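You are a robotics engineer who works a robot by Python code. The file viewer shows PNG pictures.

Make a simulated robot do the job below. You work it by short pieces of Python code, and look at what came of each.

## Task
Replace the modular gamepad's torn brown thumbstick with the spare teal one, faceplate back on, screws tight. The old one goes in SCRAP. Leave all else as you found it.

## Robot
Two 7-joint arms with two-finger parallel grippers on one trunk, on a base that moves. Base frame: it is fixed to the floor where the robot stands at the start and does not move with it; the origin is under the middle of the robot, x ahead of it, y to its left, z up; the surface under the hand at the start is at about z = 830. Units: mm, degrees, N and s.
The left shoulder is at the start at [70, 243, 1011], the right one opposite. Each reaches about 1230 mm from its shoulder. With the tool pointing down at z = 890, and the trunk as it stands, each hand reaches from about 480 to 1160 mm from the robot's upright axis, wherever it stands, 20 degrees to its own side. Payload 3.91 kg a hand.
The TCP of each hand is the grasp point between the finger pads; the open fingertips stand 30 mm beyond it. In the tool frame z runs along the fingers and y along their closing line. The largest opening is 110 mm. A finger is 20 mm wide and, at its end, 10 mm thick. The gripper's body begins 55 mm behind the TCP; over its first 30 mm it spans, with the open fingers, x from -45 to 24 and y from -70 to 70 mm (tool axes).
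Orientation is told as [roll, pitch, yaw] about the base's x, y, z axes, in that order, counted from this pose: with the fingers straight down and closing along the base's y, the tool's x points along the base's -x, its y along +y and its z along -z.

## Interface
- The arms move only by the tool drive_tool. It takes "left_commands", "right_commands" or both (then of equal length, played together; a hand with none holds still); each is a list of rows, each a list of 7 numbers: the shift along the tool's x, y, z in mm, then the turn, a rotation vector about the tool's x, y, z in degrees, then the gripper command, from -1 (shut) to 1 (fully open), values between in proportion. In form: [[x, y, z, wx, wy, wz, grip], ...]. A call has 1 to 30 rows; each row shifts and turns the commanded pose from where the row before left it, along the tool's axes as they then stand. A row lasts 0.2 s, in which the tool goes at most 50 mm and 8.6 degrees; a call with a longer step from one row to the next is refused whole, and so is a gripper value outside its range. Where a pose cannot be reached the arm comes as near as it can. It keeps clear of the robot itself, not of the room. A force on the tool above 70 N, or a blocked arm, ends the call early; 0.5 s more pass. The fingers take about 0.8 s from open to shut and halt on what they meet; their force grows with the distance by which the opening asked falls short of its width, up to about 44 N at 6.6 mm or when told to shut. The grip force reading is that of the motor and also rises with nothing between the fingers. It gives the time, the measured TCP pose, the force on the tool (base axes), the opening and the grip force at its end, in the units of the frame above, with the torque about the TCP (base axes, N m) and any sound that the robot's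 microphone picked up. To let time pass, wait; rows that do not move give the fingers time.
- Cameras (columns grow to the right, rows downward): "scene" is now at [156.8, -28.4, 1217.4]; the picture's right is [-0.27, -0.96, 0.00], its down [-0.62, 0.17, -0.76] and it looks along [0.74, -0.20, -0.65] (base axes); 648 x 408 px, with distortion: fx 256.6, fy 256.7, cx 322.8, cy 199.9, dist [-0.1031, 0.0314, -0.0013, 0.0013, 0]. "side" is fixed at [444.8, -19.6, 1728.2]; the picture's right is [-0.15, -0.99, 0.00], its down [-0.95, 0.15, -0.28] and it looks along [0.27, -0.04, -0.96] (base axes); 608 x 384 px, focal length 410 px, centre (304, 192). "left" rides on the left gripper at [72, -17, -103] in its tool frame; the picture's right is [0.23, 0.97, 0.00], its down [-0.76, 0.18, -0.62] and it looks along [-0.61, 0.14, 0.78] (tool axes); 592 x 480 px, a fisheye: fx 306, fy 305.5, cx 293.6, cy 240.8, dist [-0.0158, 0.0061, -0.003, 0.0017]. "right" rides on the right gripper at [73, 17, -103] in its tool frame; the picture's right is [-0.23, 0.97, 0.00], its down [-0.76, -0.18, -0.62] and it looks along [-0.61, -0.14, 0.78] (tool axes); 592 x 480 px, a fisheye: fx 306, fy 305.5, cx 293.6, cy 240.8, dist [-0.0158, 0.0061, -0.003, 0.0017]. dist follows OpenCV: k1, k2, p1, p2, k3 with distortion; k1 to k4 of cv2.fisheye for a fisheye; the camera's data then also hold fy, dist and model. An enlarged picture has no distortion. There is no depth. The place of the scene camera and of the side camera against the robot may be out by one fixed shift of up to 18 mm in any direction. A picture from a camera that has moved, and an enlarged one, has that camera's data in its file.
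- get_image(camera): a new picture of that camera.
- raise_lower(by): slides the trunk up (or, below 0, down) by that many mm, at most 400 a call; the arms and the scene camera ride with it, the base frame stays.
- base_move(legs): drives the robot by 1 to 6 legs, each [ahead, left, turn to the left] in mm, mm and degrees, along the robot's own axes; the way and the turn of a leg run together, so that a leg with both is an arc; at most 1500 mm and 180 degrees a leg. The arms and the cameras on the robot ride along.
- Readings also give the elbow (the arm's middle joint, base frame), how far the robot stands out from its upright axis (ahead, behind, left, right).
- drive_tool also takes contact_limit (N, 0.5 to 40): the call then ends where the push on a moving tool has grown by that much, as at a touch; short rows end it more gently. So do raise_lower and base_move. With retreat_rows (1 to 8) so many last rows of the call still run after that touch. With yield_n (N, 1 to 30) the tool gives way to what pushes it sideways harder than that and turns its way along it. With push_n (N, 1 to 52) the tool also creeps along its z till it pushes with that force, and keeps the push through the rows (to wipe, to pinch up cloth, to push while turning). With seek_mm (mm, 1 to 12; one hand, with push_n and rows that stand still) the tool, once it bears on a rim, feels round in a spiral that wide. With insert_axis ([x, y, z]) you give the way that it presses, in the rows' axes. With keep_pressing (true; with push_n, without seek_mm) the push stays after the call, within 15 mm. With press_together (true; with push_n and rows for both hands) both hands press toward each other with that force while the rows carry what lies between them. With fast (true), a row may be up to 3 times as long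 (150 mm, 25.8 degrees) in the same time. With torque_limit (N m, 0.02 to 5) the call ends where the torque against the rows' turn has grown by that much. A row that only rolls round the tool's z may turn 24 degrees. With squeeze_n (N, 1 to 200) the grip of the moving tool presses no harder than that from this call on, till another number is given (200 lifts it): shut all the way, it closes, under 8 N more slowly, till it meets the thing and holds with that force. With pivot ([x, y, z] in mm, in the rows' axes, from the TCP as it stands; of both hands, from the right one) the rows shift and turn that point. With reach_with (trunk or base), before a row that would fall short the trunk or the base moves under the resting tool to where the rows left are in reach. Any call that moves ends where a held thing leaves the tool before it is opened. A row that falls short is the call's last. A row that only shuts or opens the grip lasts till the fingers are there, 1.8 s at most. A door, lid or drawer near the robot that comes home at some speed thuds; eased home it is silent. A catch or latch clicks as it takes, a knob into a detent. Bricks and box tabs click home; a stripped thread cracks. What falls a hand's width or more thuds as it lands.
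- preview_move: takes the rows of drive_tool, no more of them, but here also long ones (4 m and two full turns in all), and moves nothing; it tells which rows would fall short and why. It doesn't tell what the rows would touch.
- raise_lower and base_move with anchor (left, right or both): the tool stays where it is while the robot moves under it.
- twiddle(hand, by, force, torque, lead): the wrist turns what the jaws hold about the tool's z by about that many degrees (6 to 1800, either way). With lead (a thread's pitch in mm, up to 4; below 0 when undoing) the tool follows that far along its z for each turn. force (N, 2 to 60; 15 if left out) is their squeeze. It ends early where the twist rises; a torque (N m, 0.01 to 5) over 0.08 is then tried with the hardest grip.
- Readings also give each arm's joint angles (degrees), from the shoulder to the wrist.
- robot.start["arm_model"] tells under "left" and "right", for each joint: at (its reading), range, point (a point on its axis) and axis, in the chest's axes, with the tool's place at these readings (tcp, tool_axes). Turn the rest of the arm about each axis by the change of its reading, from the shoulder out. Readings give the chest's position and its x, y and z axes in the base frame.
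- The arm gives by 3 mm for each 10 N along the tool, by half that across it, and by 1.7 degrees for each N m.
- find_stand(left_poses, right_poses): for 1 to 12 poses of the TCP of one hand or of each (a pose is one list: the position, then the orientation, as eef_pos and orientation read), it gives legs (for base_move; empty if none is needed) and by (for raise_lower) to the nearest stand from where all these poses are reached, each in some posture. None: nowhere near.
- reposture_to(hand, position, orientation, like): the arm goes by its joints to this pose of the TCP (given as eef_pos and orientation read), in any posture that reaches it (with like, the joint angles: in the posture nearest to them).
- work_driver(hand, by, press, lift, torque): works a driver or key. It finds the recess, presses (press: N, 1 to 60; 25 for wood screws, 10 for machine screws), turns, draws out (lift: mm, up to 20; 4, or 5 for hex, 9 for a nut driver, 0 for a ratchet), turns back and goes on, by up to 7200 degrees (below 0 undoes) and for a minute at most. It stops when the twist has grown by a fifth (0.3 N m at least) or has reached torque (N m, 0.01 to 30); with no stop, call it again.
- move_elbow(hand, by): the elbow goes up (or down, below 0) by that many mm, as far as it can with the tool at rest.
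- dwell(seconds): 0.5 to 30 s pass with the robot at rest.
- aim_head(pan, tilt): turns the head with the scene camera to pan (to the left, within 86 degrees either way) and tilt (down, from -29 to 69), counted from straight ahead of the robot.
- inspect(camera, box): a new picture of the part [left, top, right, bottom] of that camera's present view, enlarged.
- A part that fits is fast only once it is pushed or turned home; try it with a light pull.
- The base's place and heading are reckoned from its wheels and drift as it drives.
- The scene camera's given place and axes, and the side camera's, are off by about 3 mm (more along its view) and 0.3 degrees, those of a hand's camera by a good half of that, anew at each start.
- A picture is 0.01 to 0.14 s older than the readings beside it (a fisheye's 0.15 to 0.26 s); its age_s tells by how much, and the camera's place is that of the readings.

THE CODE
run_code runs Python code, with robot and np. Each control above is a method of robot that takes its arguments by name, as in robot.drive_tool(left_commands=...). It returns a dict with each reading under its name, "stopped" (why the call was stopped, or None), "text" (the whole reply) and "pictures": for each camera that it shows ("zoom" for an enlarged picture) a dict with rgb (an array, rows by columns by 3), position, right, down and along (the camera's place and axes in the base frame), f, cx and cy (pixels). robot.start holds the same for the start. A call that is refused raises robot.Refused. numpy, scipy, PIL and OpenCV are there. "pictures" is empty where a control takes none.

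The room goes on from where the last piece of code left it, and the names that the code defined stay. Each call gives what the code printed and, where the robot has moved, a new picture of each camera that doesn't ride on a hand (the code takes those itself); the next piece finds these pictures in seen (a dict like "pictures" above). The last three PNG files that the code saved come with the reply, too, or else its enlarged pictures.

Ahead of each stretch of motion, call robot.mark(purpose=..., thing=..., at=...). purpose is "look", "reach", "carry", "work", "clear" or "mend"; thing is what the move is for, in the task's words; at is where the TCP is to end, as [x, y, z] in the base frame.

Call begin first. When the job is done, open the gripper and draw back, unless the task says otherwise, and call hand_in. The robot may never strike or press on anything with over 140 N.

Request:
begin()

```text
The code runs in /workdir/runs/start0.
time_s: 0.0
left_eef_pos: [782.0, 143.7, 1015.7]
left_orientation: [0.1, 0.0, 0.0]
left_wrist_force: [0.3, -0.1, -0.9]
left_ft_torque: [-0.02, 0.05, -0.02]
left_grip_width: 110.0
left_finger_force: 0.1
left_joint angles: [86.2, 35.2, -62.4, 98.5, 90.2, -115.4, 62.5]
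left_elbow: [531.5, 527.3, 995.8]
right_eef_pos: [622.6, -387.9, 1059.6]
right_orientation: [0.0, 0.0, -0.1]
right_wrist_force: [0.3, 0.1, 0.4]
right_ft_torque: [-0.02, -0.02, 0.02]
right_grip_width: 110.1
right_finger_force: 0.2
right_joint angles: [91.1, 66.4, -62.0, 116.6, -76.1, 115.3, -126.6]
right_elbow: [318.5, -726.5, 1034.6]
trunk travel left (down, up): [-456.0, 484.0]
robot x, y, heading: [1.5, -2.8, -0.1]
stands out: [844.0, 270.0, 622.0, 820.0]
chest position: [9.6, -2.9, 1010.0]
chest axes: [[1.0, 0.0, -0.0093], [0.0, 1.0, 0.0018], [0.0093, -0.0018, 1.0]]
head pan, tilt: [-15.4, 39.7]
at 0 s; pictures: scene, side
```

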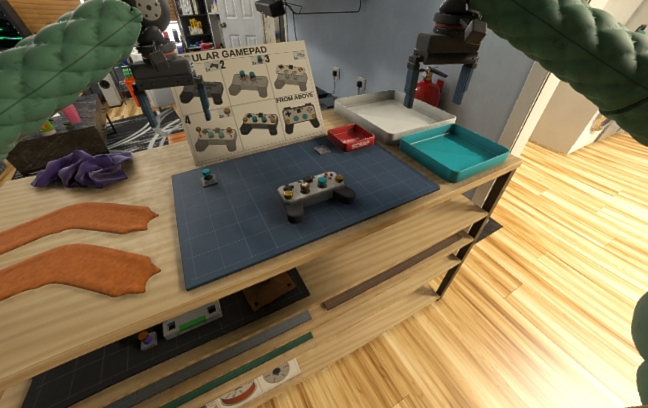

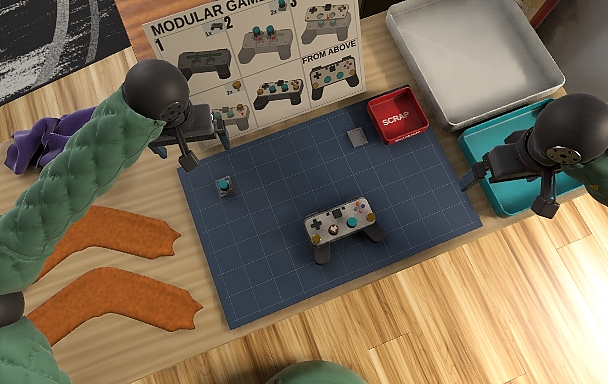

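```python
from PIL import Image
def save(p,name):
    Image.fromarray(p['rgb']).save(name)
a=robot.inspect(camera='side',box=[290,180,400,280]);save(a['pictures']['zoom'],'a.png');print(a['text'])
b=robot.inspect(camera='side',box=[140,0,380,150]);save(b['pictures']['zoom'],'b.png')
c=robot.inspect(camera='scene',box=[170,35,340,170]);save(c['pictures']['zoom'],'c.png')
print({k:v for k,v in a['pictures']['zoom'].items() if k!='rgb'})
print(robot.start.keys())
print(robot.start['arm_model'])
```

```text
3.84 times; it has an f, cx and cy of its own
{'position': array([ 444.8,  -19.6, 1728.2]), 'right': array([-0.1514, -0.9885,  0.    ]), 'down': array([-0.9502,  0.1455, -0.2754]), 'along': array([ 0.2723, -0.0417, -0.9613]), 'f': 1574.1, 'cx': 146.6, 'cy': 46.1, 'age_s': 0.025}
dict_keys(['stopped', 'text', 'time_s', 'left_eef_pos', 'left_orientation', 'left_wrist_force', 'left_ft_torque', 'left_grip_width', 'left_finger_force', 'left_joint angles', 'left_elbow', 'right_eef_pos', 'right_orientation', 'right_wrist_force', 'right_ft_torque', 'right_grip_width', 'right_finger_force', 'right_joint angles', 'right_elbow', 'trunk travel left (down, up)', 'robot x, y, heading', 'stands out', 'chest position', 'chest axes', 'head pan, tilt', 'pictures', 'arm_model'])
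{'left': {'at': [86.19, 35.25, -62.36, 98.54, 90.18, -115.37, 62.48], 'range': [[-66.0, 170.0], [-23.0, 147.0], [-147.0, 147.0], [2.0, 144.0], [-164.0, 164.0], [-115.0, 115.0], [-172.0, 172.0]], 'point': [[60.6, 157.7, 1.0], [60.6, 244.3, 0.9], [192.9, 337.9, -6.9], [521.5, 529.6, -8.8], [619.9, 418.9, 61.8], [759.0, 147.2, 210.3], [760.0, 147.1, 155.3]], 'axis': [[0.0, -1.0, 0.0018], [0.0571, 0.0018, 0.9984], [-0.8153, -0.577, 0.0477], [0.2167, -0.3805, -0.899], [-0.4099, 0.8003, -0.4375], [-0.8867, -0.4622, -0.0147], [-0.0177, 0.0022, 0.9998]], 'slides': [False, False, False, False, False, False, False], 'tcp': [762.4, 146.8, 20.3], 'tool_axes': [[-0.9998, 0.0, -0.0177], [0.0, 1.0, -0.0022], [0.0177, -0.0022, -0.9998]]}, 'right': {'at': [91.14, 66.38, -61.99, 116.61, -76.06, 115.29, -126.6], 'range': [[-66.0, 170.0], [-23.0, 147.0], [-147.0, 147.0], [2.0, 144.0], [-164.0, 164.0], [-115.0, 115.0], [-172.0, 172.0]], 'point': [[60.6, -154.0, 1.6], [60.6, -240.7, 1.7], [125.6, -389.3, 3.9], [306.7, -723.0, 27.2], [418.0, -631.3, 105.2], [598.4, -384.4, 252.6], [599.4, -384.6, 197.6]], 'axis': [[0.0, -1.0, 0.0018], [0.0291, -0.0018, -0.9996], [0.4004, -0.9162, 0.0133], [-0.4558, -0.1865, 0.8703], [0.5314, 0.7274, 0.4342], [-0.8028, 0.596, -0.016], [0.0175, -0.0032, -0.9998]], 'slides': [False, False, False, False, False, False, False], 'tcp': [601.8, -385.0, 62.7], 'tool_axes': [[-0.9998, -0.0002, -0.0175], [-0.0001, 1.0, -0.0032], [0.0175, -0.0032, -0.9998]]}}
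at 0 s; pictures: a.png, b.png, c.png
```

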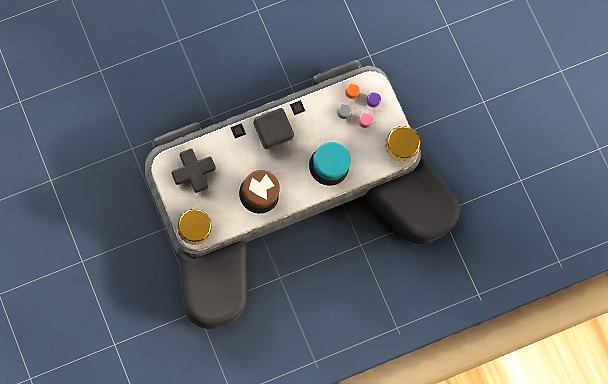

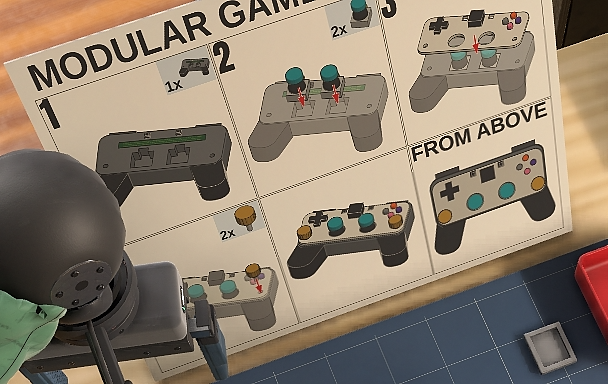

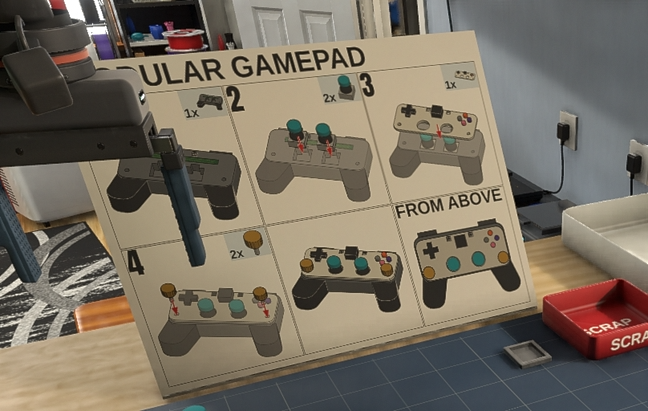

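```python
def insp(cam,box,name=None):
    r=robot.inspect(camera=cam,box=box);p=r['pictures']['zoom']
    if name: save(p,name)
    return p
zs_pad=insp('scene',[270,160,365,228],'a.png')
zs_sp=insp('scene',[180,155,240,200],'b.png')
zd_sp=insp('side',[195,160,260,210],'c.png')
```

```text
at 0 s; pictures: a.png, b.png, c.png
```

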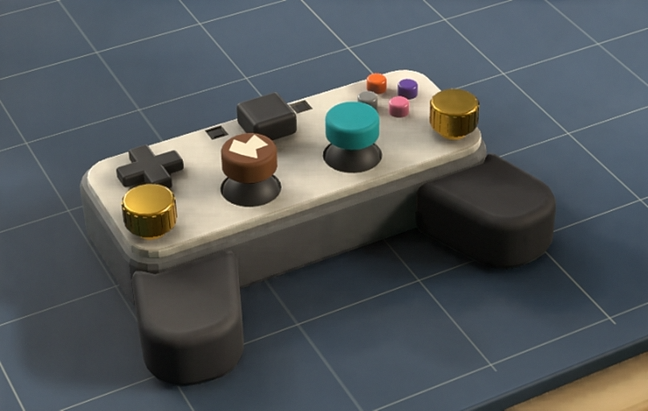

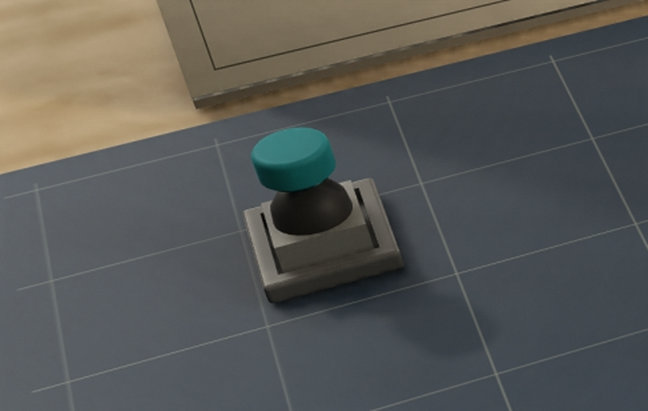

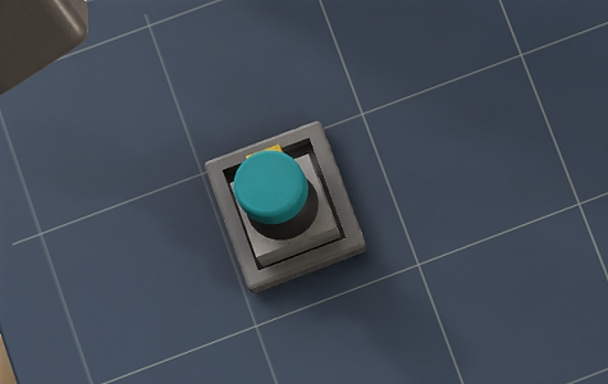

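```python
insp('scene',[222,52,280,100],'a.png')
insp('scene',[262,48,320,96],'b.png')
insp('scene',[184,104,250,160],'c.png')
```

```text
at 0 s; pictures: a.png, b.png, c.png
```

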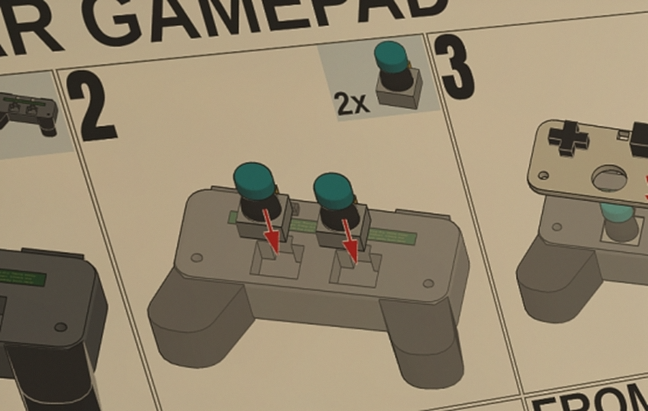

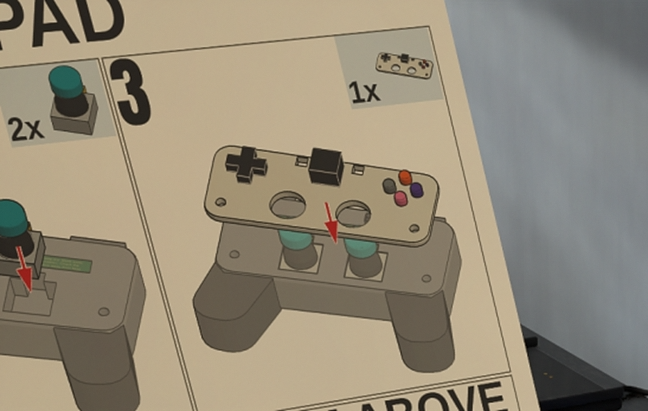

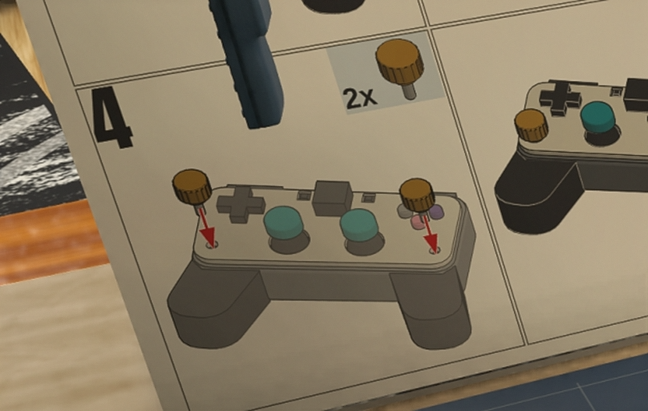

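```python
zd_bin=insp('side',[335,80,440,160],'a.png')
zs_bin=insp('scene',[305,115,385,165],'b.png')
insp('side',[170,35,250,90],'c.png')
```

```text
at 0 s; pictures: a.png, b.png, c.png
```

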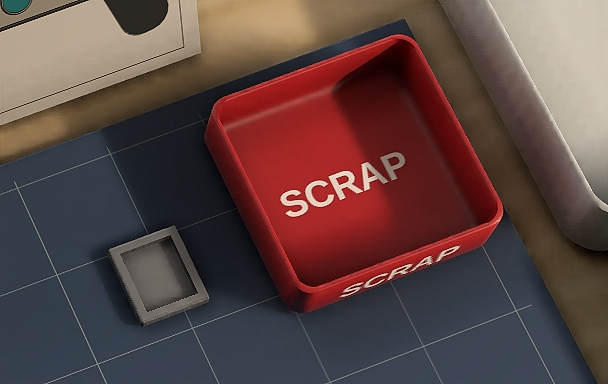

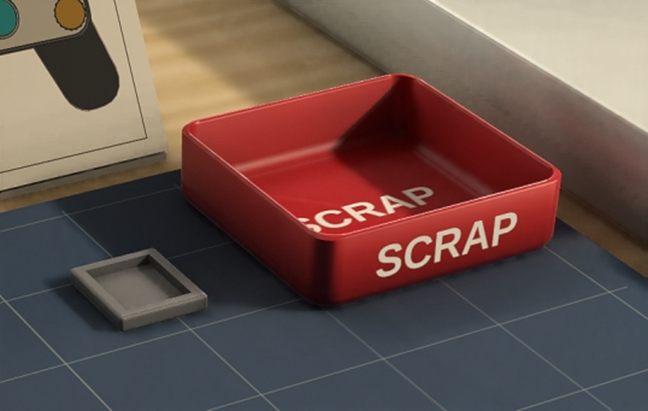

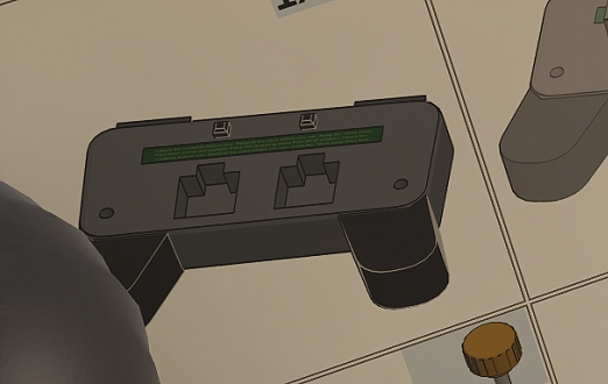

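```python
import cv2
from scipy.spatial.transform import Rotation as Rot
def ray(p,u,v):
    fx=p['f'];fy=p.get('fy',fx)
    if p.get('dist') is not None:
        K=np.array([[fx,0,p['cx']],[0,fy,p['cy']],[0,0,1.]])
        pt=np.array([[[u,v]]],float)
        if 'fish' in str(p.get('model')):
            q=cv2.fisheye.undistortPoints(pt,K,np.array(p['dist'],float))[0,0]
        else:
            q=cv2.undistortPoints(pt,K,np.array(p['dist'],float))[0,0]
    else: q=((u-p['cx'])/fx,(v-p['cy'])/fy)
    d=np.array(p['along'])+q[0]*np.array(p['right'])+q[1]*np.array(p['down'])
    return np.array(p['position'],float),d/np.linalg.norm(d)
def onz(p,u,v,z):
    o,d=ray(p,u,v);return o+d*(z-o[2])/d[2]
def tri(*obs):
    A=np.zeros((3,3));b=np.zeros(3);rs=[]
    for p,u,v in obs:
        o,d=ray(p,u,v);M=np.eye(3)-np.outer(d,d);A+=M;b+=M@o;rs.append((o,M))
    x=np.linalg.solve(A,b)
    return x,[float(np.linalg.norm(M@(x-o))) for o,M in rs]
def proj(p,X):
    X=np.atleast_2d(np.array(X,float))-np.array(p['position'])
    c=np.stack([X@np.array(p['right']),X@np.array(p['down']),X@np.array(p['along'])],1)
    fx=p['f'];fy=p.get('fy',fx)
    K=np.array([[fx,0,p['cx']],[0,fy,p['cy']],[0,0,1.]])
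    if p.get('dist') is not None:
        if 'fish' in str(p.get('model')):
            return cv2.fisheye.projectPoints(c[None],np.zeros(3),np.zeros(3),K,np.array(p['dist'],float))[0][0]
        return cv2.projectPoints(c,np.zeros(3),np.zeros(3),K,np.array(p['dist'],float))[0][:,0]
    return np.stack([fx*c[:,0]/c[:,2]+p['cx'],fy*c[:,1]/c[:,2]+p['cy']],1)
def big(p,name,s=2,crop=None,pts=None):
    im=p['rgb']
    x0=y0=0
    if crop: 
        x0,y0=crop[0],crop[1]; im=im[crop[1]:crop[3],crop[0]:crop[2]]
    im=cv2.resize(im,None,fx=s,fy=s,interpolation=cv2.INTER_CUBIC).copy()
    if pts is not None:
        for u,v in pts:
            cv2.circle(im,(int(round((u-x0+.5)*s-.5)),int(round((v-y0+.5)*s-.5))),1,(255,0,0),-1)
    Image.fromarray(im).save(name)
np.set_printoptions(precision=2,suppress=True)
zd_pad=insp('side',[297,193,392,253]);big(zd_pad,'a.png')
big(zs_pad,'b.png')
for cam in ['left','right']:
    r=robot.get_image(camera=cam);p=r['pictures'][cam]
    print({k:v for k,v in p.items() if k!='rgb'})
    globals()['h0_'+cam]=p
Image.fromarray(np.hstack([h0_left['rgb'],h0_right['rgb']])).save('c.png')
```

```text
{'position': array([ 708.2,  126.3, 1119.1]), 'right': array([-0.23,  0.97,  0.  ]), 'down': array([0.76, 0.18, 0.62]), 'along': array([ 0.61,  0.14, -0.78]), 'f': 306.0, 'cx': 293.6, 'cy': 240.8, 'fy': 305.5, 'dist': array([-0.02,  0.01, -0.  ,  0.  ]), 'model': 'fisheye', 'age_s': 0.211}
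{'position': array([ 549.7, -371.7, 1162.7]), 'right': array([0.22, 0.97, 0.  ]), 'down': array([ 0.76, -0.18,  0.62]), 'along': array([ 0.61, -0.14, -0.78]), 'f': 306.0, 'cx': 293.6, 'cy': 240.8, 'fy': 305.5, 'dist': array([-0.02,  0.01, -0.  ,  0.  ]), 'model': 'fisheye', 'age_s': 0.204}
at 0 s; pictures: a.png, b.png, c.png
```

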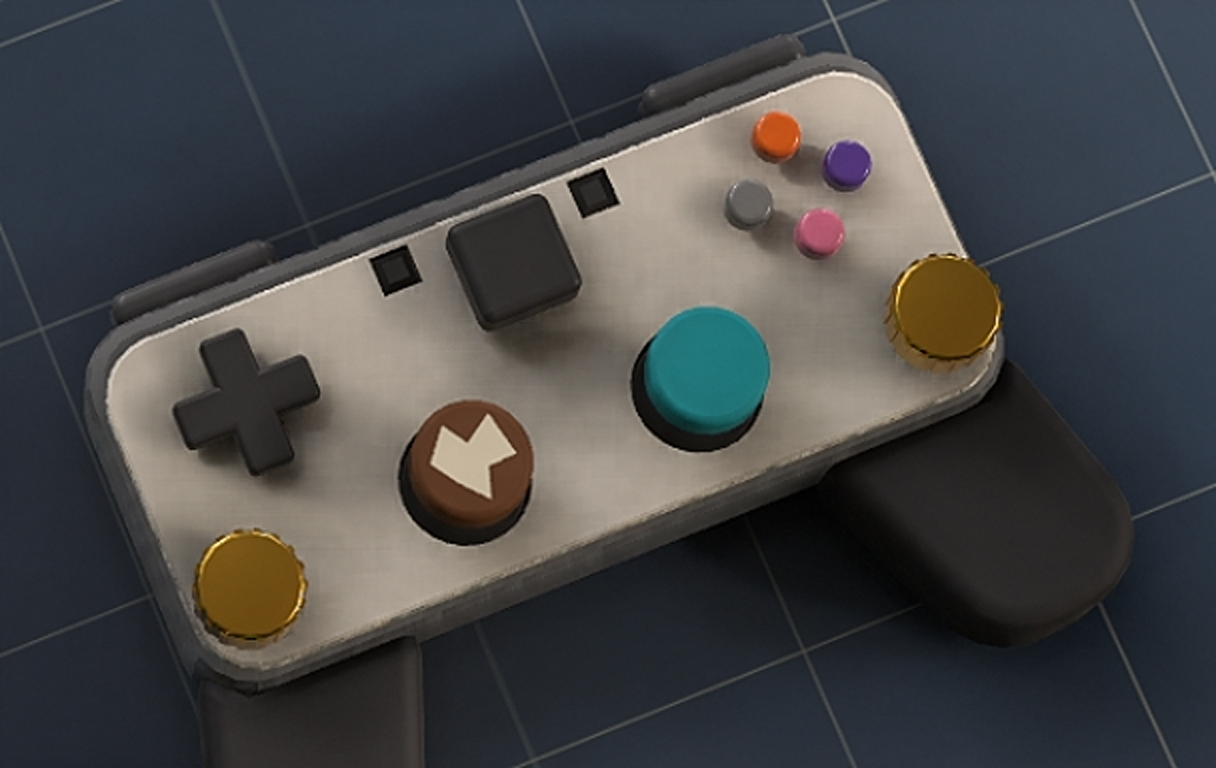

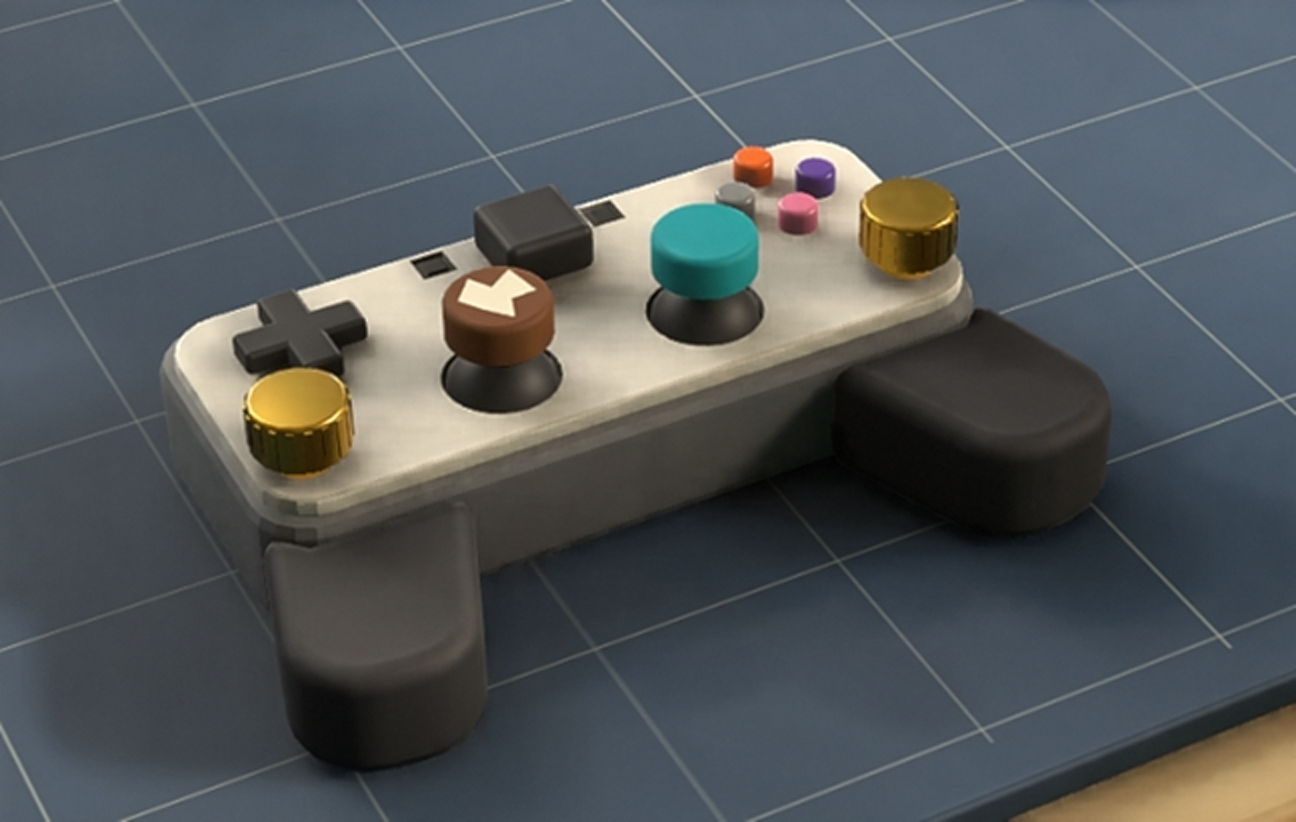

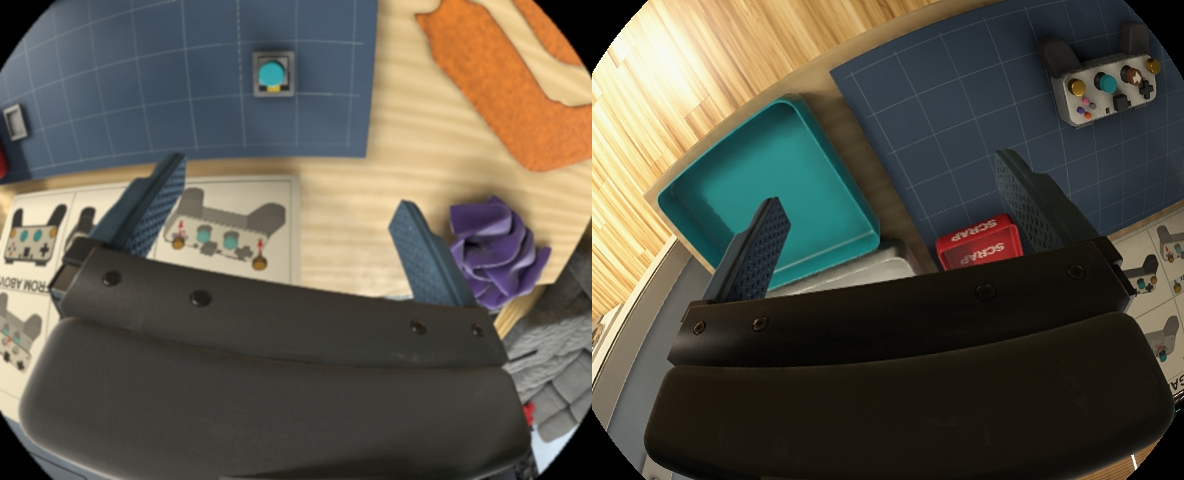

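```python
zr_pad=insp('right',[440,20,585,137]);big(zr_pad,'a.png')
zl_sp=insp('left',[225,35,323,115]);big(zl_sp,'b.png')
zl_h=insp('left',[0,85,90,158]);big(zl_h,'c.png')
H=lambda u,v:((u+.5)/2-.5,(v+.5)/2-.5)
pts={'scrL':((250,584),(297,396)),'scrR':((946,307),(910,202)),'brown':((472,459),(498,293)),'teal':((708,366),(705,230)),
'orange':((777,133),(753,157)),'purple':((848,162),(816,168)),'pink':((820,231),(798,204)),'winL':((395,270),(433,264)),'winR':((594,191),(602,212)),'block':((513,258),(533,211))}
for k,(a,b) in pts.items():
    print(k,*tri((zd_pad,*H(*a)),(zs_pad,*H(*b))))
```

```text
scrL [580.96 -68.32 881.38] [1.5534088967297208, 1.5534088967297257]
scrR [ 608.73 -189.52  881.3 ] [1.8727860168724373, 1.8727860168725603]
brown [ 594.87 -107.23  886.07] [1.7354712283534406, 1.7354712283534914]
teal [ 604.18 -148.16  885.76] [1.8235049090637971, 1.823504909063703]
orange [ 644.4  -169.03  871.82] [1.7685698258713893, 1.7685698258714708]
purple [ 637.64 -179.97  871.67] [1.8247027929882587, 1.824702792988241]
pink [ 626.63 -173.02  871.78] [1.7982346196529926, 1.7982346196529553]
winL [ 631.94 -101.8   867.38] [1.6725333790590522, 1.6725333790590187]
winR [ 640.29 -137.25  867.26] [1.626525241263261, 1.6265252412632554]
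block [ 628.48 -120.77  878.55] [1.9852153937599815, 1.9852153937599886]
at 0 s; pictures: a.png, b.png, c.png
```

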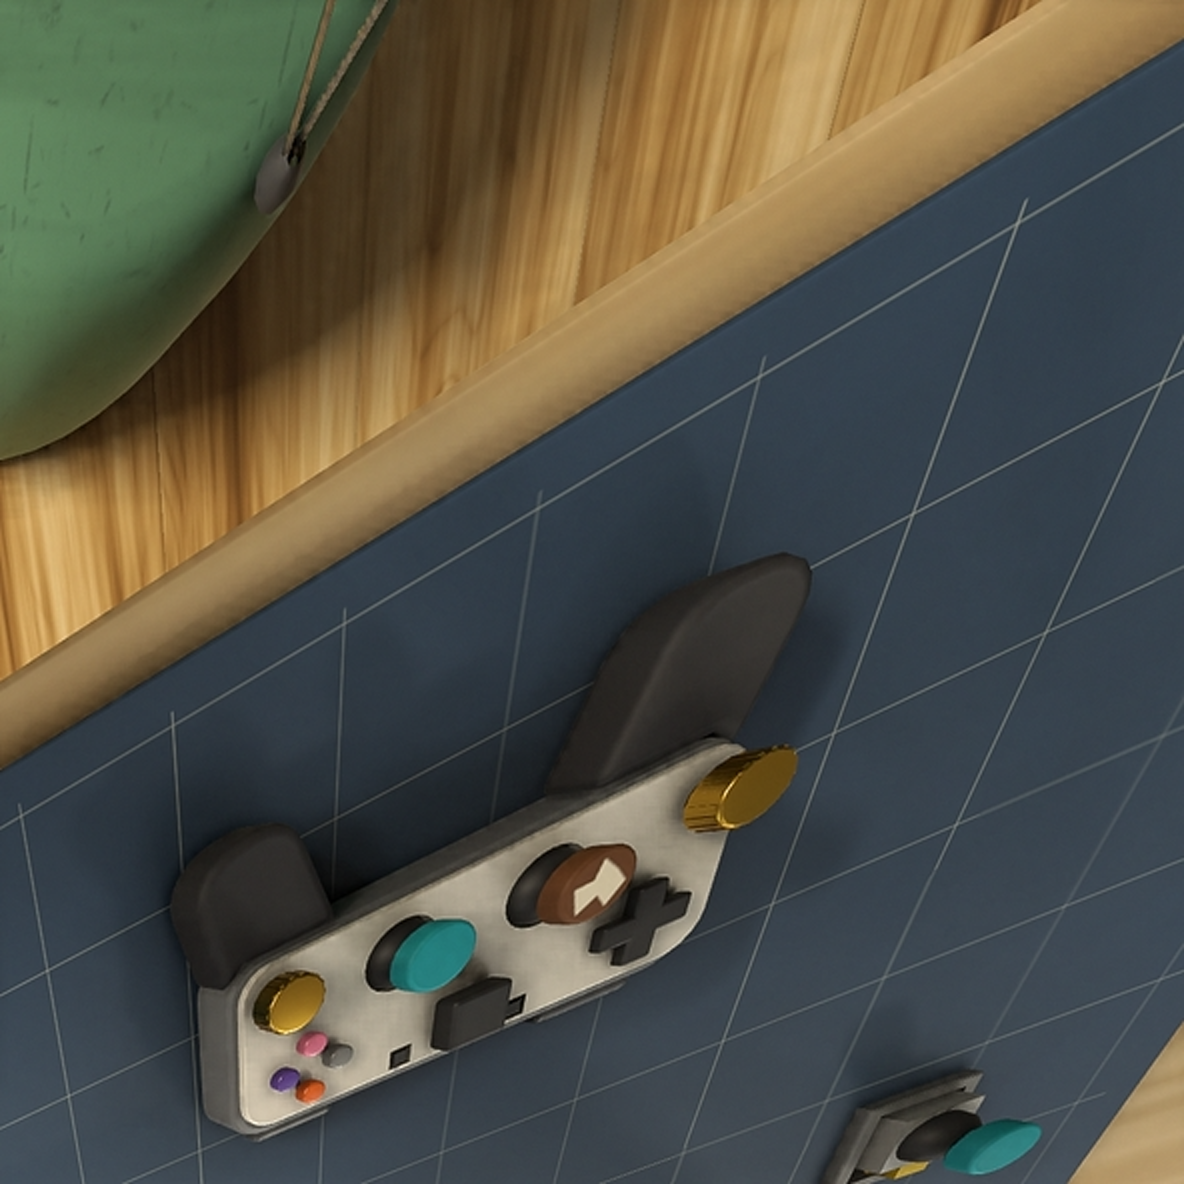

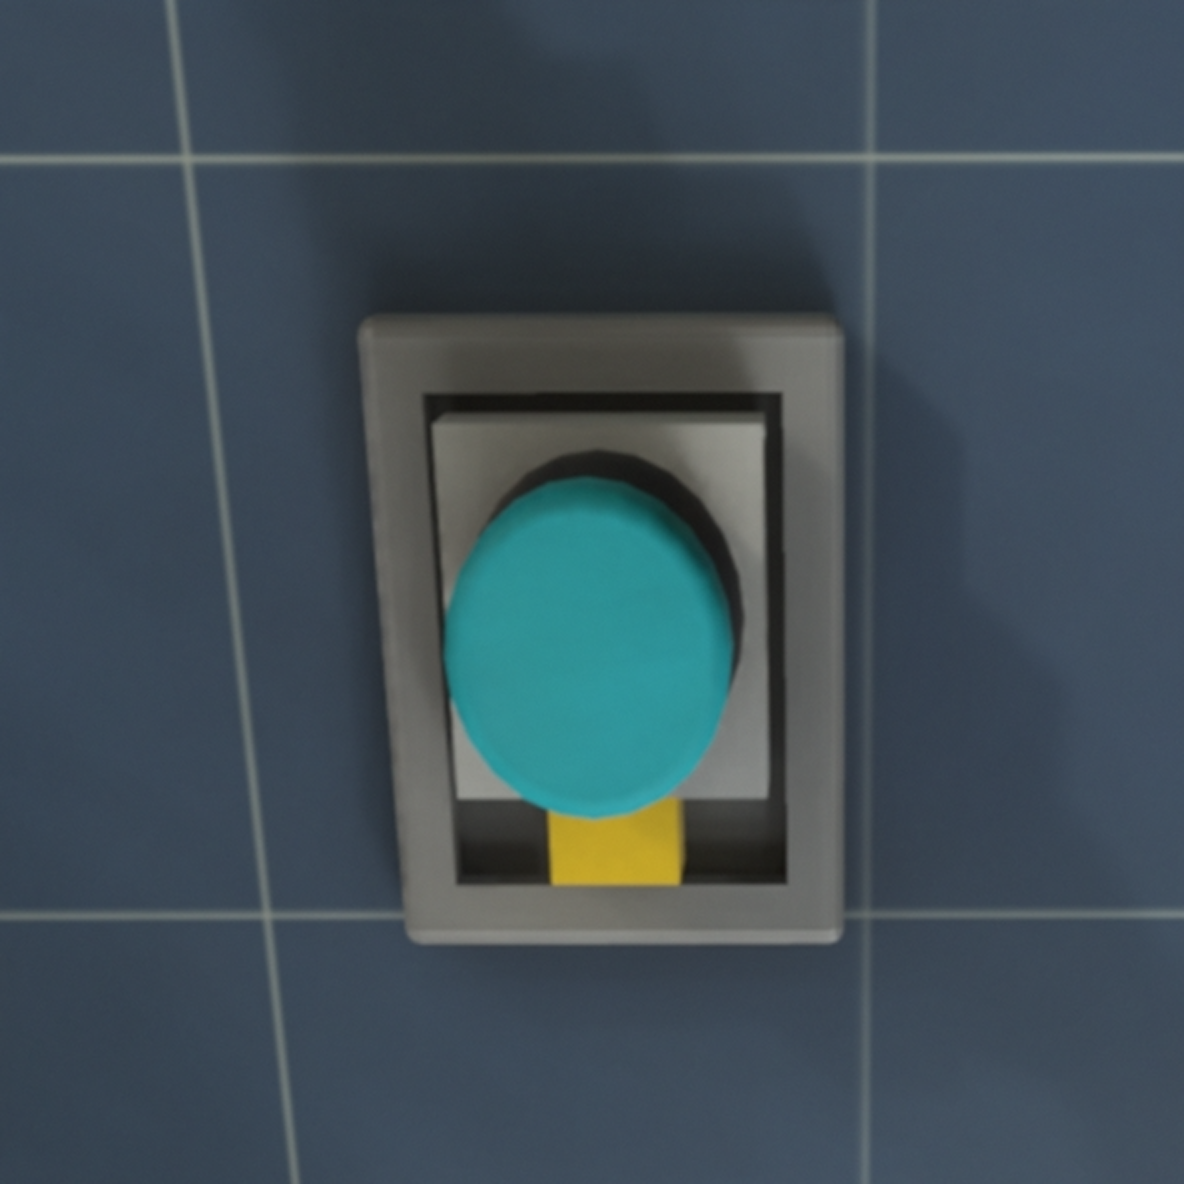

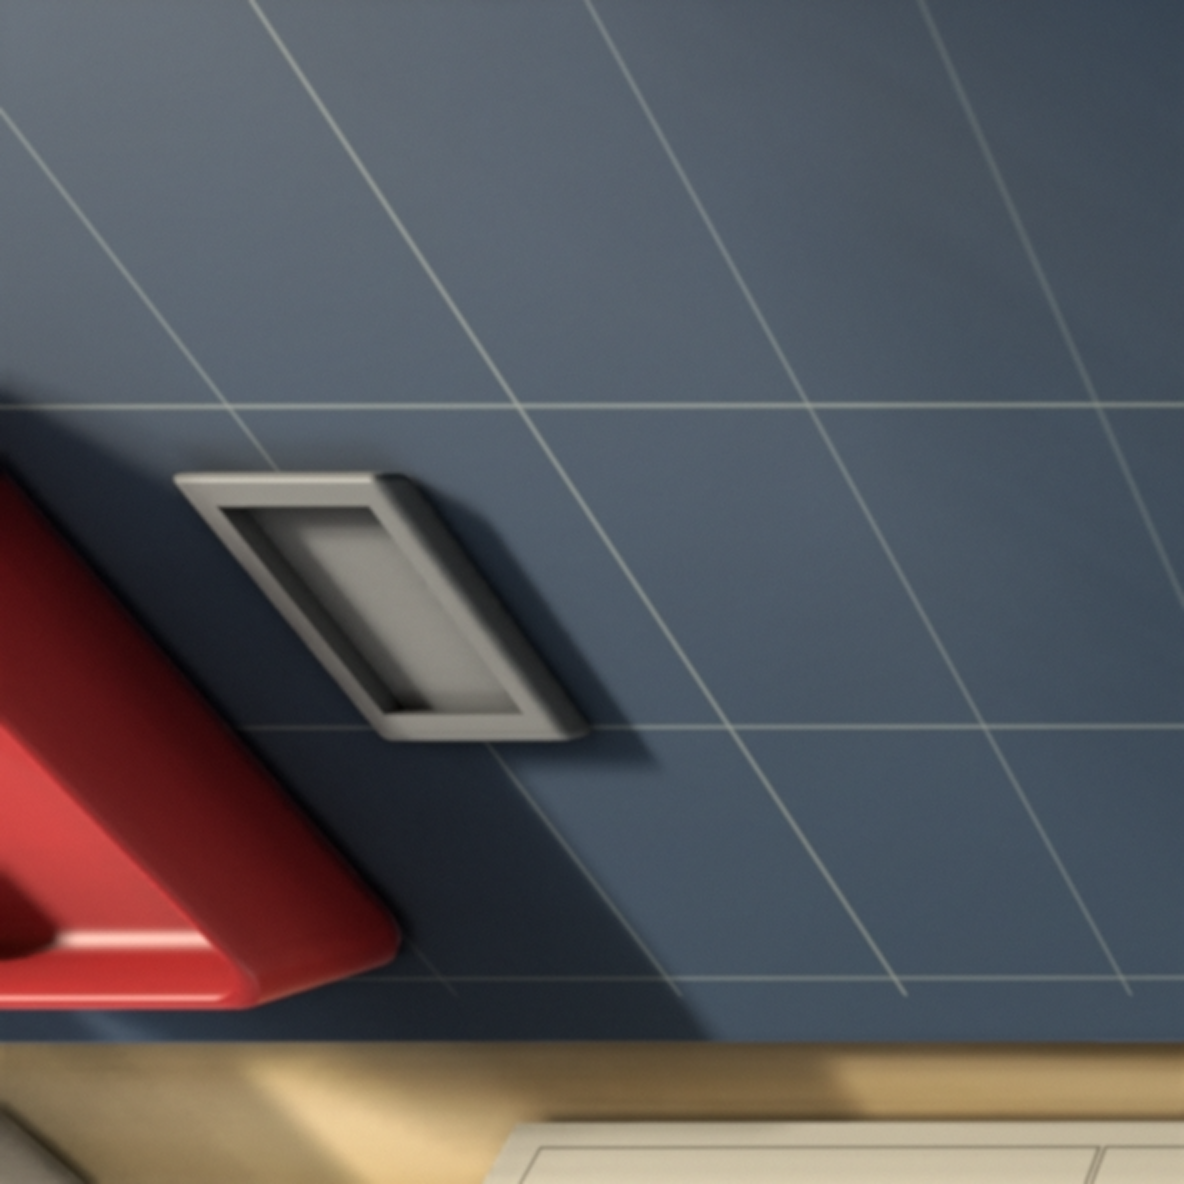

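```python
pr={'scrL':(757,786),'scrR':(296,1002),'brown':(598,882),'teal':(438,955),'orange':(311,1090),'purple':(286,1079),'pink':(314,1043),'winR':(401,1056),'block':(478,1013)}
for k,c in pr.items():
    a,b=pts[k]
    print(k,*tri((zd_pad,*H(*a)),(zr_pad,*H(*c))),*tri((zs_pad,*H(*b)),(zr_pad,*H(*c))))
print('grid left')
for uv in [(187,159),(870,157),(267,915),(866,914)]: print(onz(zl_sp,*H(*uv),833))
for uv in [(232,406),(520,406),(810,405),(1099,405),(730,727),(985,727),(895,978)]: print(onz(zl_h,*H(*uv),833))
print('grid right')
for uv in [(174,726),(345,621),(540,505),(763,373),(1021,219),(913,513),(835,733),(1045,632)]: print(onz(zr_pad,*H(*uv),833))
print('grid side')
for uv in [(362,114),(418,265),(255,326),(38,235),(521,54),(581,203)]: print(onz(zd_sp,*uv,833))
print('grid scene')
for uv in [(423,183),(457,273),(268,326),(52,282),(594,137)]: print(onz(zs_sp,*uv,833))
print(tri((zd_sp,271,184),(zs_sp,292,149),(zl_sp,*H(588,650))))
```

```text
scrL [585.65 -66.8  880.33] [4.382879708869691, 4.382879708870123] [588.12 -68.72 879.22] [3.2359092283305997, 3.2359092283304953]
scrR [ 613.43 -187.9   882.23] [4.41061239108713, 4.410612391087105] [ 615.26 -190.42  880.55] [4.221355157454616, 4.221355157454666]
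brown [ 599.61 -105.75  885.08] [4.306995354845656, 4.306995354845965] [ 601.83 -108.13  884.31] [3.3441317999638955, 3.344131799963997]
teal [ 609.2  -146.86  884.43] [4.402947084250532, 4.402947084250525] [ 611.34 -149.51  883.93] [3.443816583446322, 3.4438165834463694]
orange [ 648.59 -167.84  872.65] [4.016962029056237, 4.016962029056285] [ 650.51 -170.05  871.07] [3.585445810636931, 3.5854458106368314]
purple [ 641.94 -178.6   873.09] [4.21391044009487, 4.213910440094601] [ 643.89 -180.87  871.1 ] [3.965218808742908, 3.965218808742964]
pink [ 631.17 -171.62  872.91] [4.380802595283253, 4.380802595283232] [ 633.21 -173.89  870.96] [4.04026379533442, 4.04026379533417]
winR [ 644.31 -135.92  869.74] [4.284465479797256, 4.2844654797974355] [ 646.5  -137.61  866.99] [4.09573933444328, 4.095739334443252]
block [ 633.37 -119.5   876.49] [4.13371227011579, 4.133712270115913] [ 635.43 -122.31  876.57] [2.914467830627103, 2.914467830627078]
grid left
[723.15  80.8  833.  ]
[711.47 130.24 833.  ]
[772.49  92.42 833.  ]
[760.87 141.84 833.  ]
[ 792.6  -214.52  833.  ]
[ 781.15 -165.54  833.  ]
[ 769.45 -116.14  833.  ]
[757.96 -66.96 833.  ]
[ 830.54 -154.18  833.  ]
[ 818.99 -104.73  833.  ]
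[ 879.9  -142.63  833.  ]
grid right
[ 535.32 -217.19  833.  ]
[ 522.98 -168.17  833.  ]
[ 511.43 -118.95  833.  ]
[500.06 -69.87 833.  ]
[488.49 -21.03 833.  ]
[537.99  -9.87 833.  ]
[587.45   2.17 833.  ]
[575.58  50.5  833.  ]
grid side
[762.95  92.05 833.  ]
[713.71  80.66 833.  ]
[702.46 130.03 833.  ]
[739.92 190.86 833.  ]
[774.63  42.73 833.  ]
[725.4   30.71 833.  ]
grid scene
[767.55  88.5  833.  ]
[718.33  77.67 833.  ]
[706.75 127.08 833.  ]
[744.   187.32 833.  ]
[779.58  38.93 833.  ]
(array([739.18, 115.51, 866.09]), [4.840581397030452, 2.3566751919614872, 3.7547245729033576])
at 0 s; pictures: none, as the robot has not moved
```

```python
from scipy.optimize import least_squares
from scipy.ndimage import map_coordinates, gaussian_filter1d
def rectify(p,O,ex,ey,w,h,res,color=False):
    # image cols along ex, rows along ey, centred at O
    us=np.arange(-w/2,w/2+1e-6,res);vs=np.arange(-h/2,h/2+1e-6,res)
    U,V=np.meshgrid(us,vs)
    X=np.array(O)[None]+U.reshape(-1,1)*np.array(ex)[None]+V.reshape(-1,1)*np.array(ey)[None]
    q=proj(p,X).astype(np.float32)
    mx=q[:,0].reshape(U.shape);my=q[:,1].reshape(U.shape)
    im=cv2.remap(p['rgb'],mx,my,cv2.INTER_CUBIC)
    Hh,Ww=p['rgb'].shape[:2]
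    ok=(mx>1)&(mx<Ww-2)&(my>1)&(my<Hh-2)
    return im,ok,us,vs
def find_cross(p,O,yaw,R=11,res=0.2,srch=4):
    ex=np.array([np.cos(np.radians(yaw)),np.sin(np.radians(yaw)),0]);ey=np.array([-ex[1],ex[0],0])
    im,ok,us,vs=rectify(p,O,ex,ey,2*R,2*R,res)
    if not ok.all(): return None
    f=im.astype(float)
    g=f[...,0]
    if np.mean(f[...,2]>f[...,0]+4)<0.8: return None
    out=[]
    for G in (g,g.T):
        n=G.shape[0];cs=[]
        for sl in (slice(0,n//3),slice(2*n//3,n)):
            pr_=np.median(G[sl],0)
            pr_=gaussian_filter1d(pr_,2)-gaussian_filter1d(pr_,10)
            m=np.abs(us)<srch
            i=np.argmax(np.where(m,pr_,-99))
            if pr_[i]<3.5 or not(m[i-1] and m[i+1]): return None
            dlt=(pr_[i-1]-pr_[i+1])/(2*(pr_[i-1]-2*pr_[i]+pr_[i+1]))
            cs.append(us[i]+dlt*res)
        if abs(cs[0]-cs[1])>0.5: return None
        out.append(np.mean(cs))
    X=np.array(O)+out[0]*ex+out[1]*ey
    return proj(p,X)[0]
GY=13.25
def gp(O,i,j,yaw=GY,s=50.7,s2=None):
    ex=np.array([np.cos(np.radians(yaw)),np.sin(np.radians(yaw)),0]);ey=np.array([-ex[1],ex[0],0])
    return np.array(O)+i*s*ex+j*(s2 or s)*ey
views={'side':[insp('side',b) for b in ([170,130,330,230],[190,220,350,330],[300,90,460,190],[330,170,490,280])],
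 'scene':[insp('scene',b) for b in ([165,150,300,235],[170,205,305,290],[270,130,400,210],[300,160,440,250])],
 'left':[zl_sp,zl_h]+[insp('left',b) for b in ([200,0,380,160],[90,0,260,160])]+[h0_left],
 'right':[zr_pad]+[insp('right',b) for b in ([245,20,420,170],[280,110,430,240])]+[h0_right]}
O0={'side':[713.71,80.66,833],'scene':[718.3,77.7,833],'left':[723.15,80.8,833],'right':gp([587.45,2.17,833],3,1)}
print(O0['right'])
gobs=[]
for cam,ps in views.items():
    n=0
    for p in ps:
        for i in range(-5,3):
            for j in range(-7,3):
                uv=find_cross(p,gp(O0[cam],i,j),GY)
                if uv is not None: gobs.append((cam,p,i,j,uv));n+=1
    print(cam,n)
def corr(p,c):
    q=dict(p);R=Rot.from_rotvec(np.radians(c[3:6]))
    q['position']=np.array(p['position'])+c[:3]
    for k in('right','down','along'): q[k]=R.apply(np.array(p[k],float))
    return q
cams=['side','scene','left','right']
names=list(pts)+['spare']
pobs=[('side',zd_pad,k,H(*pts[k][0])) for k in pts]+[('scene',zs_pad,k,H(*pts[k][1])) for k in pts]+[('right',zr_pad,k,H(*pr[k])) for k in pr]+[('side',zd_sp,'spare',(271,184)),('scene',zs_sp,'spare',(292,149)),('left',zl_sp,'spare',H(588,650))]
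X0=np.array([tri(*[(p,*uv) for c,p,k2,uv in pobs if k2==k])[0] for k in names])
def perr(p,uv,X):
    o,d=ray(p,*uv);e=(X-o);e=e-d*(e@d);return e
def resid(x):
    C={c:x[6*i:6*i+6] for i,c in enumerate(cams)};g=x[24:30];sh=x[30:33];P=x[33:].reshape(-1,3)
    r=[]
    cache={}
    for cam,p,i,j,uv in gobs:
        if id(p) not in cache: cache[id(p)]=corr(p,C[cam])
        r+=list(perr(cache[id(p)],uv,gp(g[:3],i,j,g[3],g[4],g[5]))/0.2)
    for cam,p,k,uv in pobs: r+=list(perr(corr(p,C[cam]),uv,P[names.index(k)])/0.4)
    for c in cams:
        if c in('side','scene'): r+=list((C[c][:3]-sh)/3)+list(C[c][3:]/0.25)
        else: r+=list(C[c][:3]/1.2)+list(C[c][3:]/0.15)
    r+=list(sh/10)
    return np.array(r)
x0=np.r_[np.zeros(24),723,81,833,GY,50.7,50.7,0,0,0,X0.ravel()]
s=least_squares(resid,x0,loss='soft_l1',f_scale=2,max_nfev=30)
x=s.x;print(np.sqrt(np.mean(s.fun**2)))
for i,c in enumerate(cams):print(c,x[6*i:6*i+6])
print('grid',x[24:30],'shift',x[30:33])
P={k:v for k,v in zip(names,x[33:].reshape(-1,3))}
for k in P:print(k,P[k])
CC={c:x[6*i:6*i+6] for i,c in enumerate(cams)};G=x[24:30]
```

```text
[723.88  86.38 833.  ]
side 52
scene 65
left 32
right 30
0.5831272682783318
side [ 9.57  0.51 -4.25  0.   -0.07  0.1 ]
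scene [12.69  0.62 -2.94  0.11 -0.09  0.35]
left [-0.33 -0.05  0.09 -0.06  0.07 -0.1 ]
right [ 0.19  0.05 -0.04  0.11 -0.02 -0.07]
grid [722.03  80.78 837.37  13.17  49.95  49.93] shift [10.67  0.54 -3.44]
scrL [590.92 -65.82 881.51]
scrR [ 619.04 -186.13  881.39]
brown [ 604.93 -104.49  885.95]
teal [ 614.65 -145.33  885.07]
orange [ 654.45 -165.75  871.67]
purple [ 647.78 -176.57  871.74]
pink [ 636.88 -169.69  871.86]
winL [641.83 -98.8  867.8 ]
winR [ 650.01 -133.81  868.17]
block [ 638.77 -118.07  877.58]
spare [741.33 115.85 871.87]
at 0 s; pictures: 029_zoom.png, 030_zoom.png, 031_zoom.png
```

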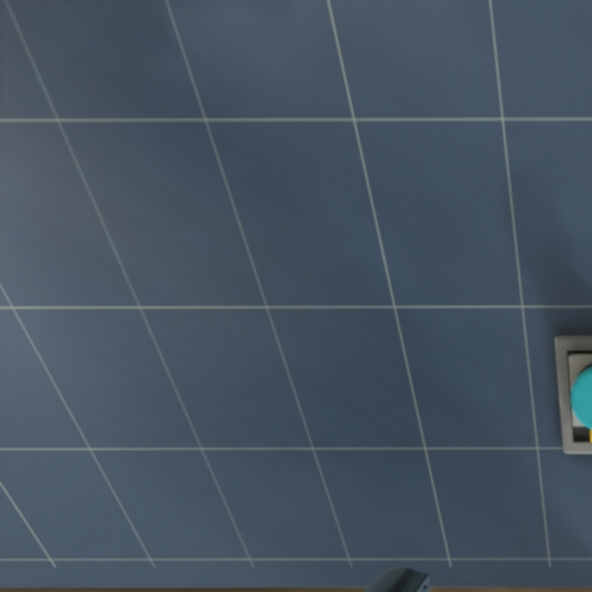

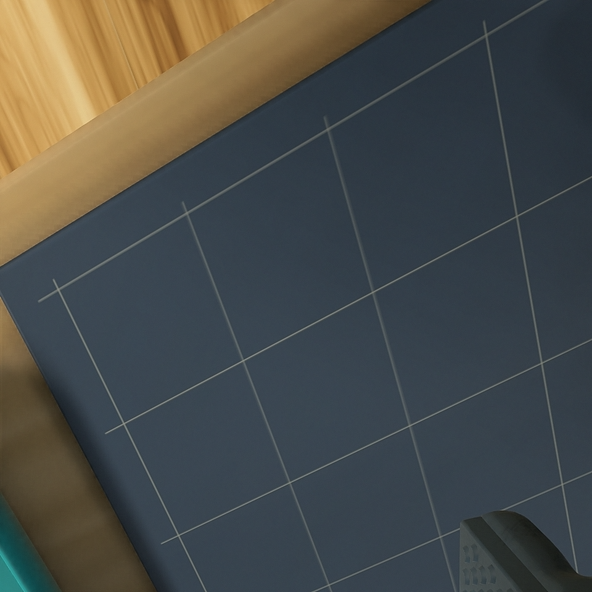

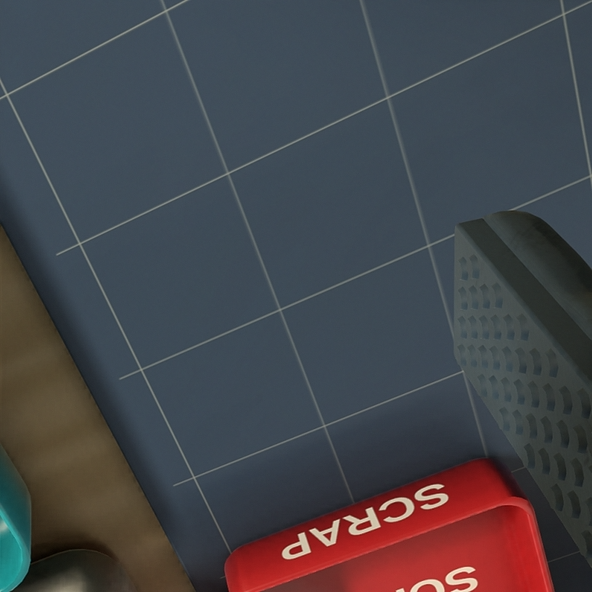

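```python
YAW=13.17
ex=np.array([np.cos(np.radians(YAW)),np.sin(np.radians(YAW)),0]);ey=np.array([-ex[1],ex[0],0]);ez=np.array([0,0,1.])
O=(P['scrL']+P['scrR'])/2;O[2]=0
def topad(X): X=np.array(X)-O;return np.array([X@ex,X@ey,X[2]])
def W(a,b,z): return O+a*ex+b*ey+z*ez
for k in P:print(k,topad(P[k]))
def cz(cam,box,name=None):
    p=insp(cam,box,name);return corr(p,CC[cam])
def topview(p,a,b,z,w,h,res,name=None,step=10):
    im,ok,us,vs=rectify(p,W(a,b,z),-ey,-ex,w,h,res);im=im.copy()
    im=(255*(im/255.)**0.7).astype(np.uint8)
    for bb in np.arange(np.ceil((b-w/2)/step)*step,b+w/2,step):
        c=int(round((b-bb+w/2)/res));cv2.putText(im,'%d'%bb,(c-10,12),0,0.4,(255,255,0),1)
        for aa in np.arange(np.ceil((a-h/2)/step)*step,a+h/2,step):
            r=int(round((a-aa+h/2)/res));cv2.drawMarker(im,(c,r),(255,0,0),cv2.MARKER_CROSS,5,1)
            cv2.putText(im,'%d'%aa,(2,r+4),0,0.4,(255,255,0),1)
    if name: Image.fromarray(im).save(name)
    return im
def sideview(p,X,w,h,res,name=None,step=5):
    d=np.array(X)-p['position'];d[2]=0;d/=np.linalg.norm(d);rt=np.cross(d,ez)
    im,ok,us,vs=rectify(p,X,rt,-ez,w,h,res);im=(255*(im/255.)**0.7).astype(np.uint8)
    for zz in np.arange(np.ceil((X[2]-h/2)/step)*step,X[2]+h/2,step):
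        r=int(round((X[2]-zz+h/2)/res));cv2.putText(im,'%d'%zz,(2,r+4),0,0.4,(255,255,0),1)
        for u in np.arange(-np.floor(w/2/step)*step,w/2,step):
            cv2.drawMarker(im,(int(round((u+w/2)/res)),r),(255,0,0) if abs(u)>.01 else (0,255,0),cv2.MARKER_CROSS,5,1)
    if name: Image.fromarray(im).save(name)
    return im
d1=cz('side',[280,185,410,275]);s1=corr(zs_pad,CC['scene'])
topview(d1,-5,0,860,200,130,0.16,'a.png')
topview(s1,-5,0,860,200,130,0.16,'b.png')
Image.fromarray(np.hstack([sideview(s1,P[k]-[0,0,8],36,44,0.09) for k in('scrL','brown','scrR')])).save('c.png')
```

```text
scrL [  0.02  61.78 881.51]
scrR [ -0.02 -61.78 881.39]
brown [  4.85  20.93 885.95]
teal [  5.   -21.05 885.07]
orange [ 39.11 -50.01 871.67]
purple [ 30.15 -59.02 871.74]
pink [ 21.1  -49.83 871.86]
winL [ 42.08  18.06 867.8 ]
winR [ 42.06 -17.89 868.17]
block [ 34.7   -0.01 877.58]
spare [187.86 204.39 871.87]
at 0 s; pictures: a.png, b.png, c.png
```

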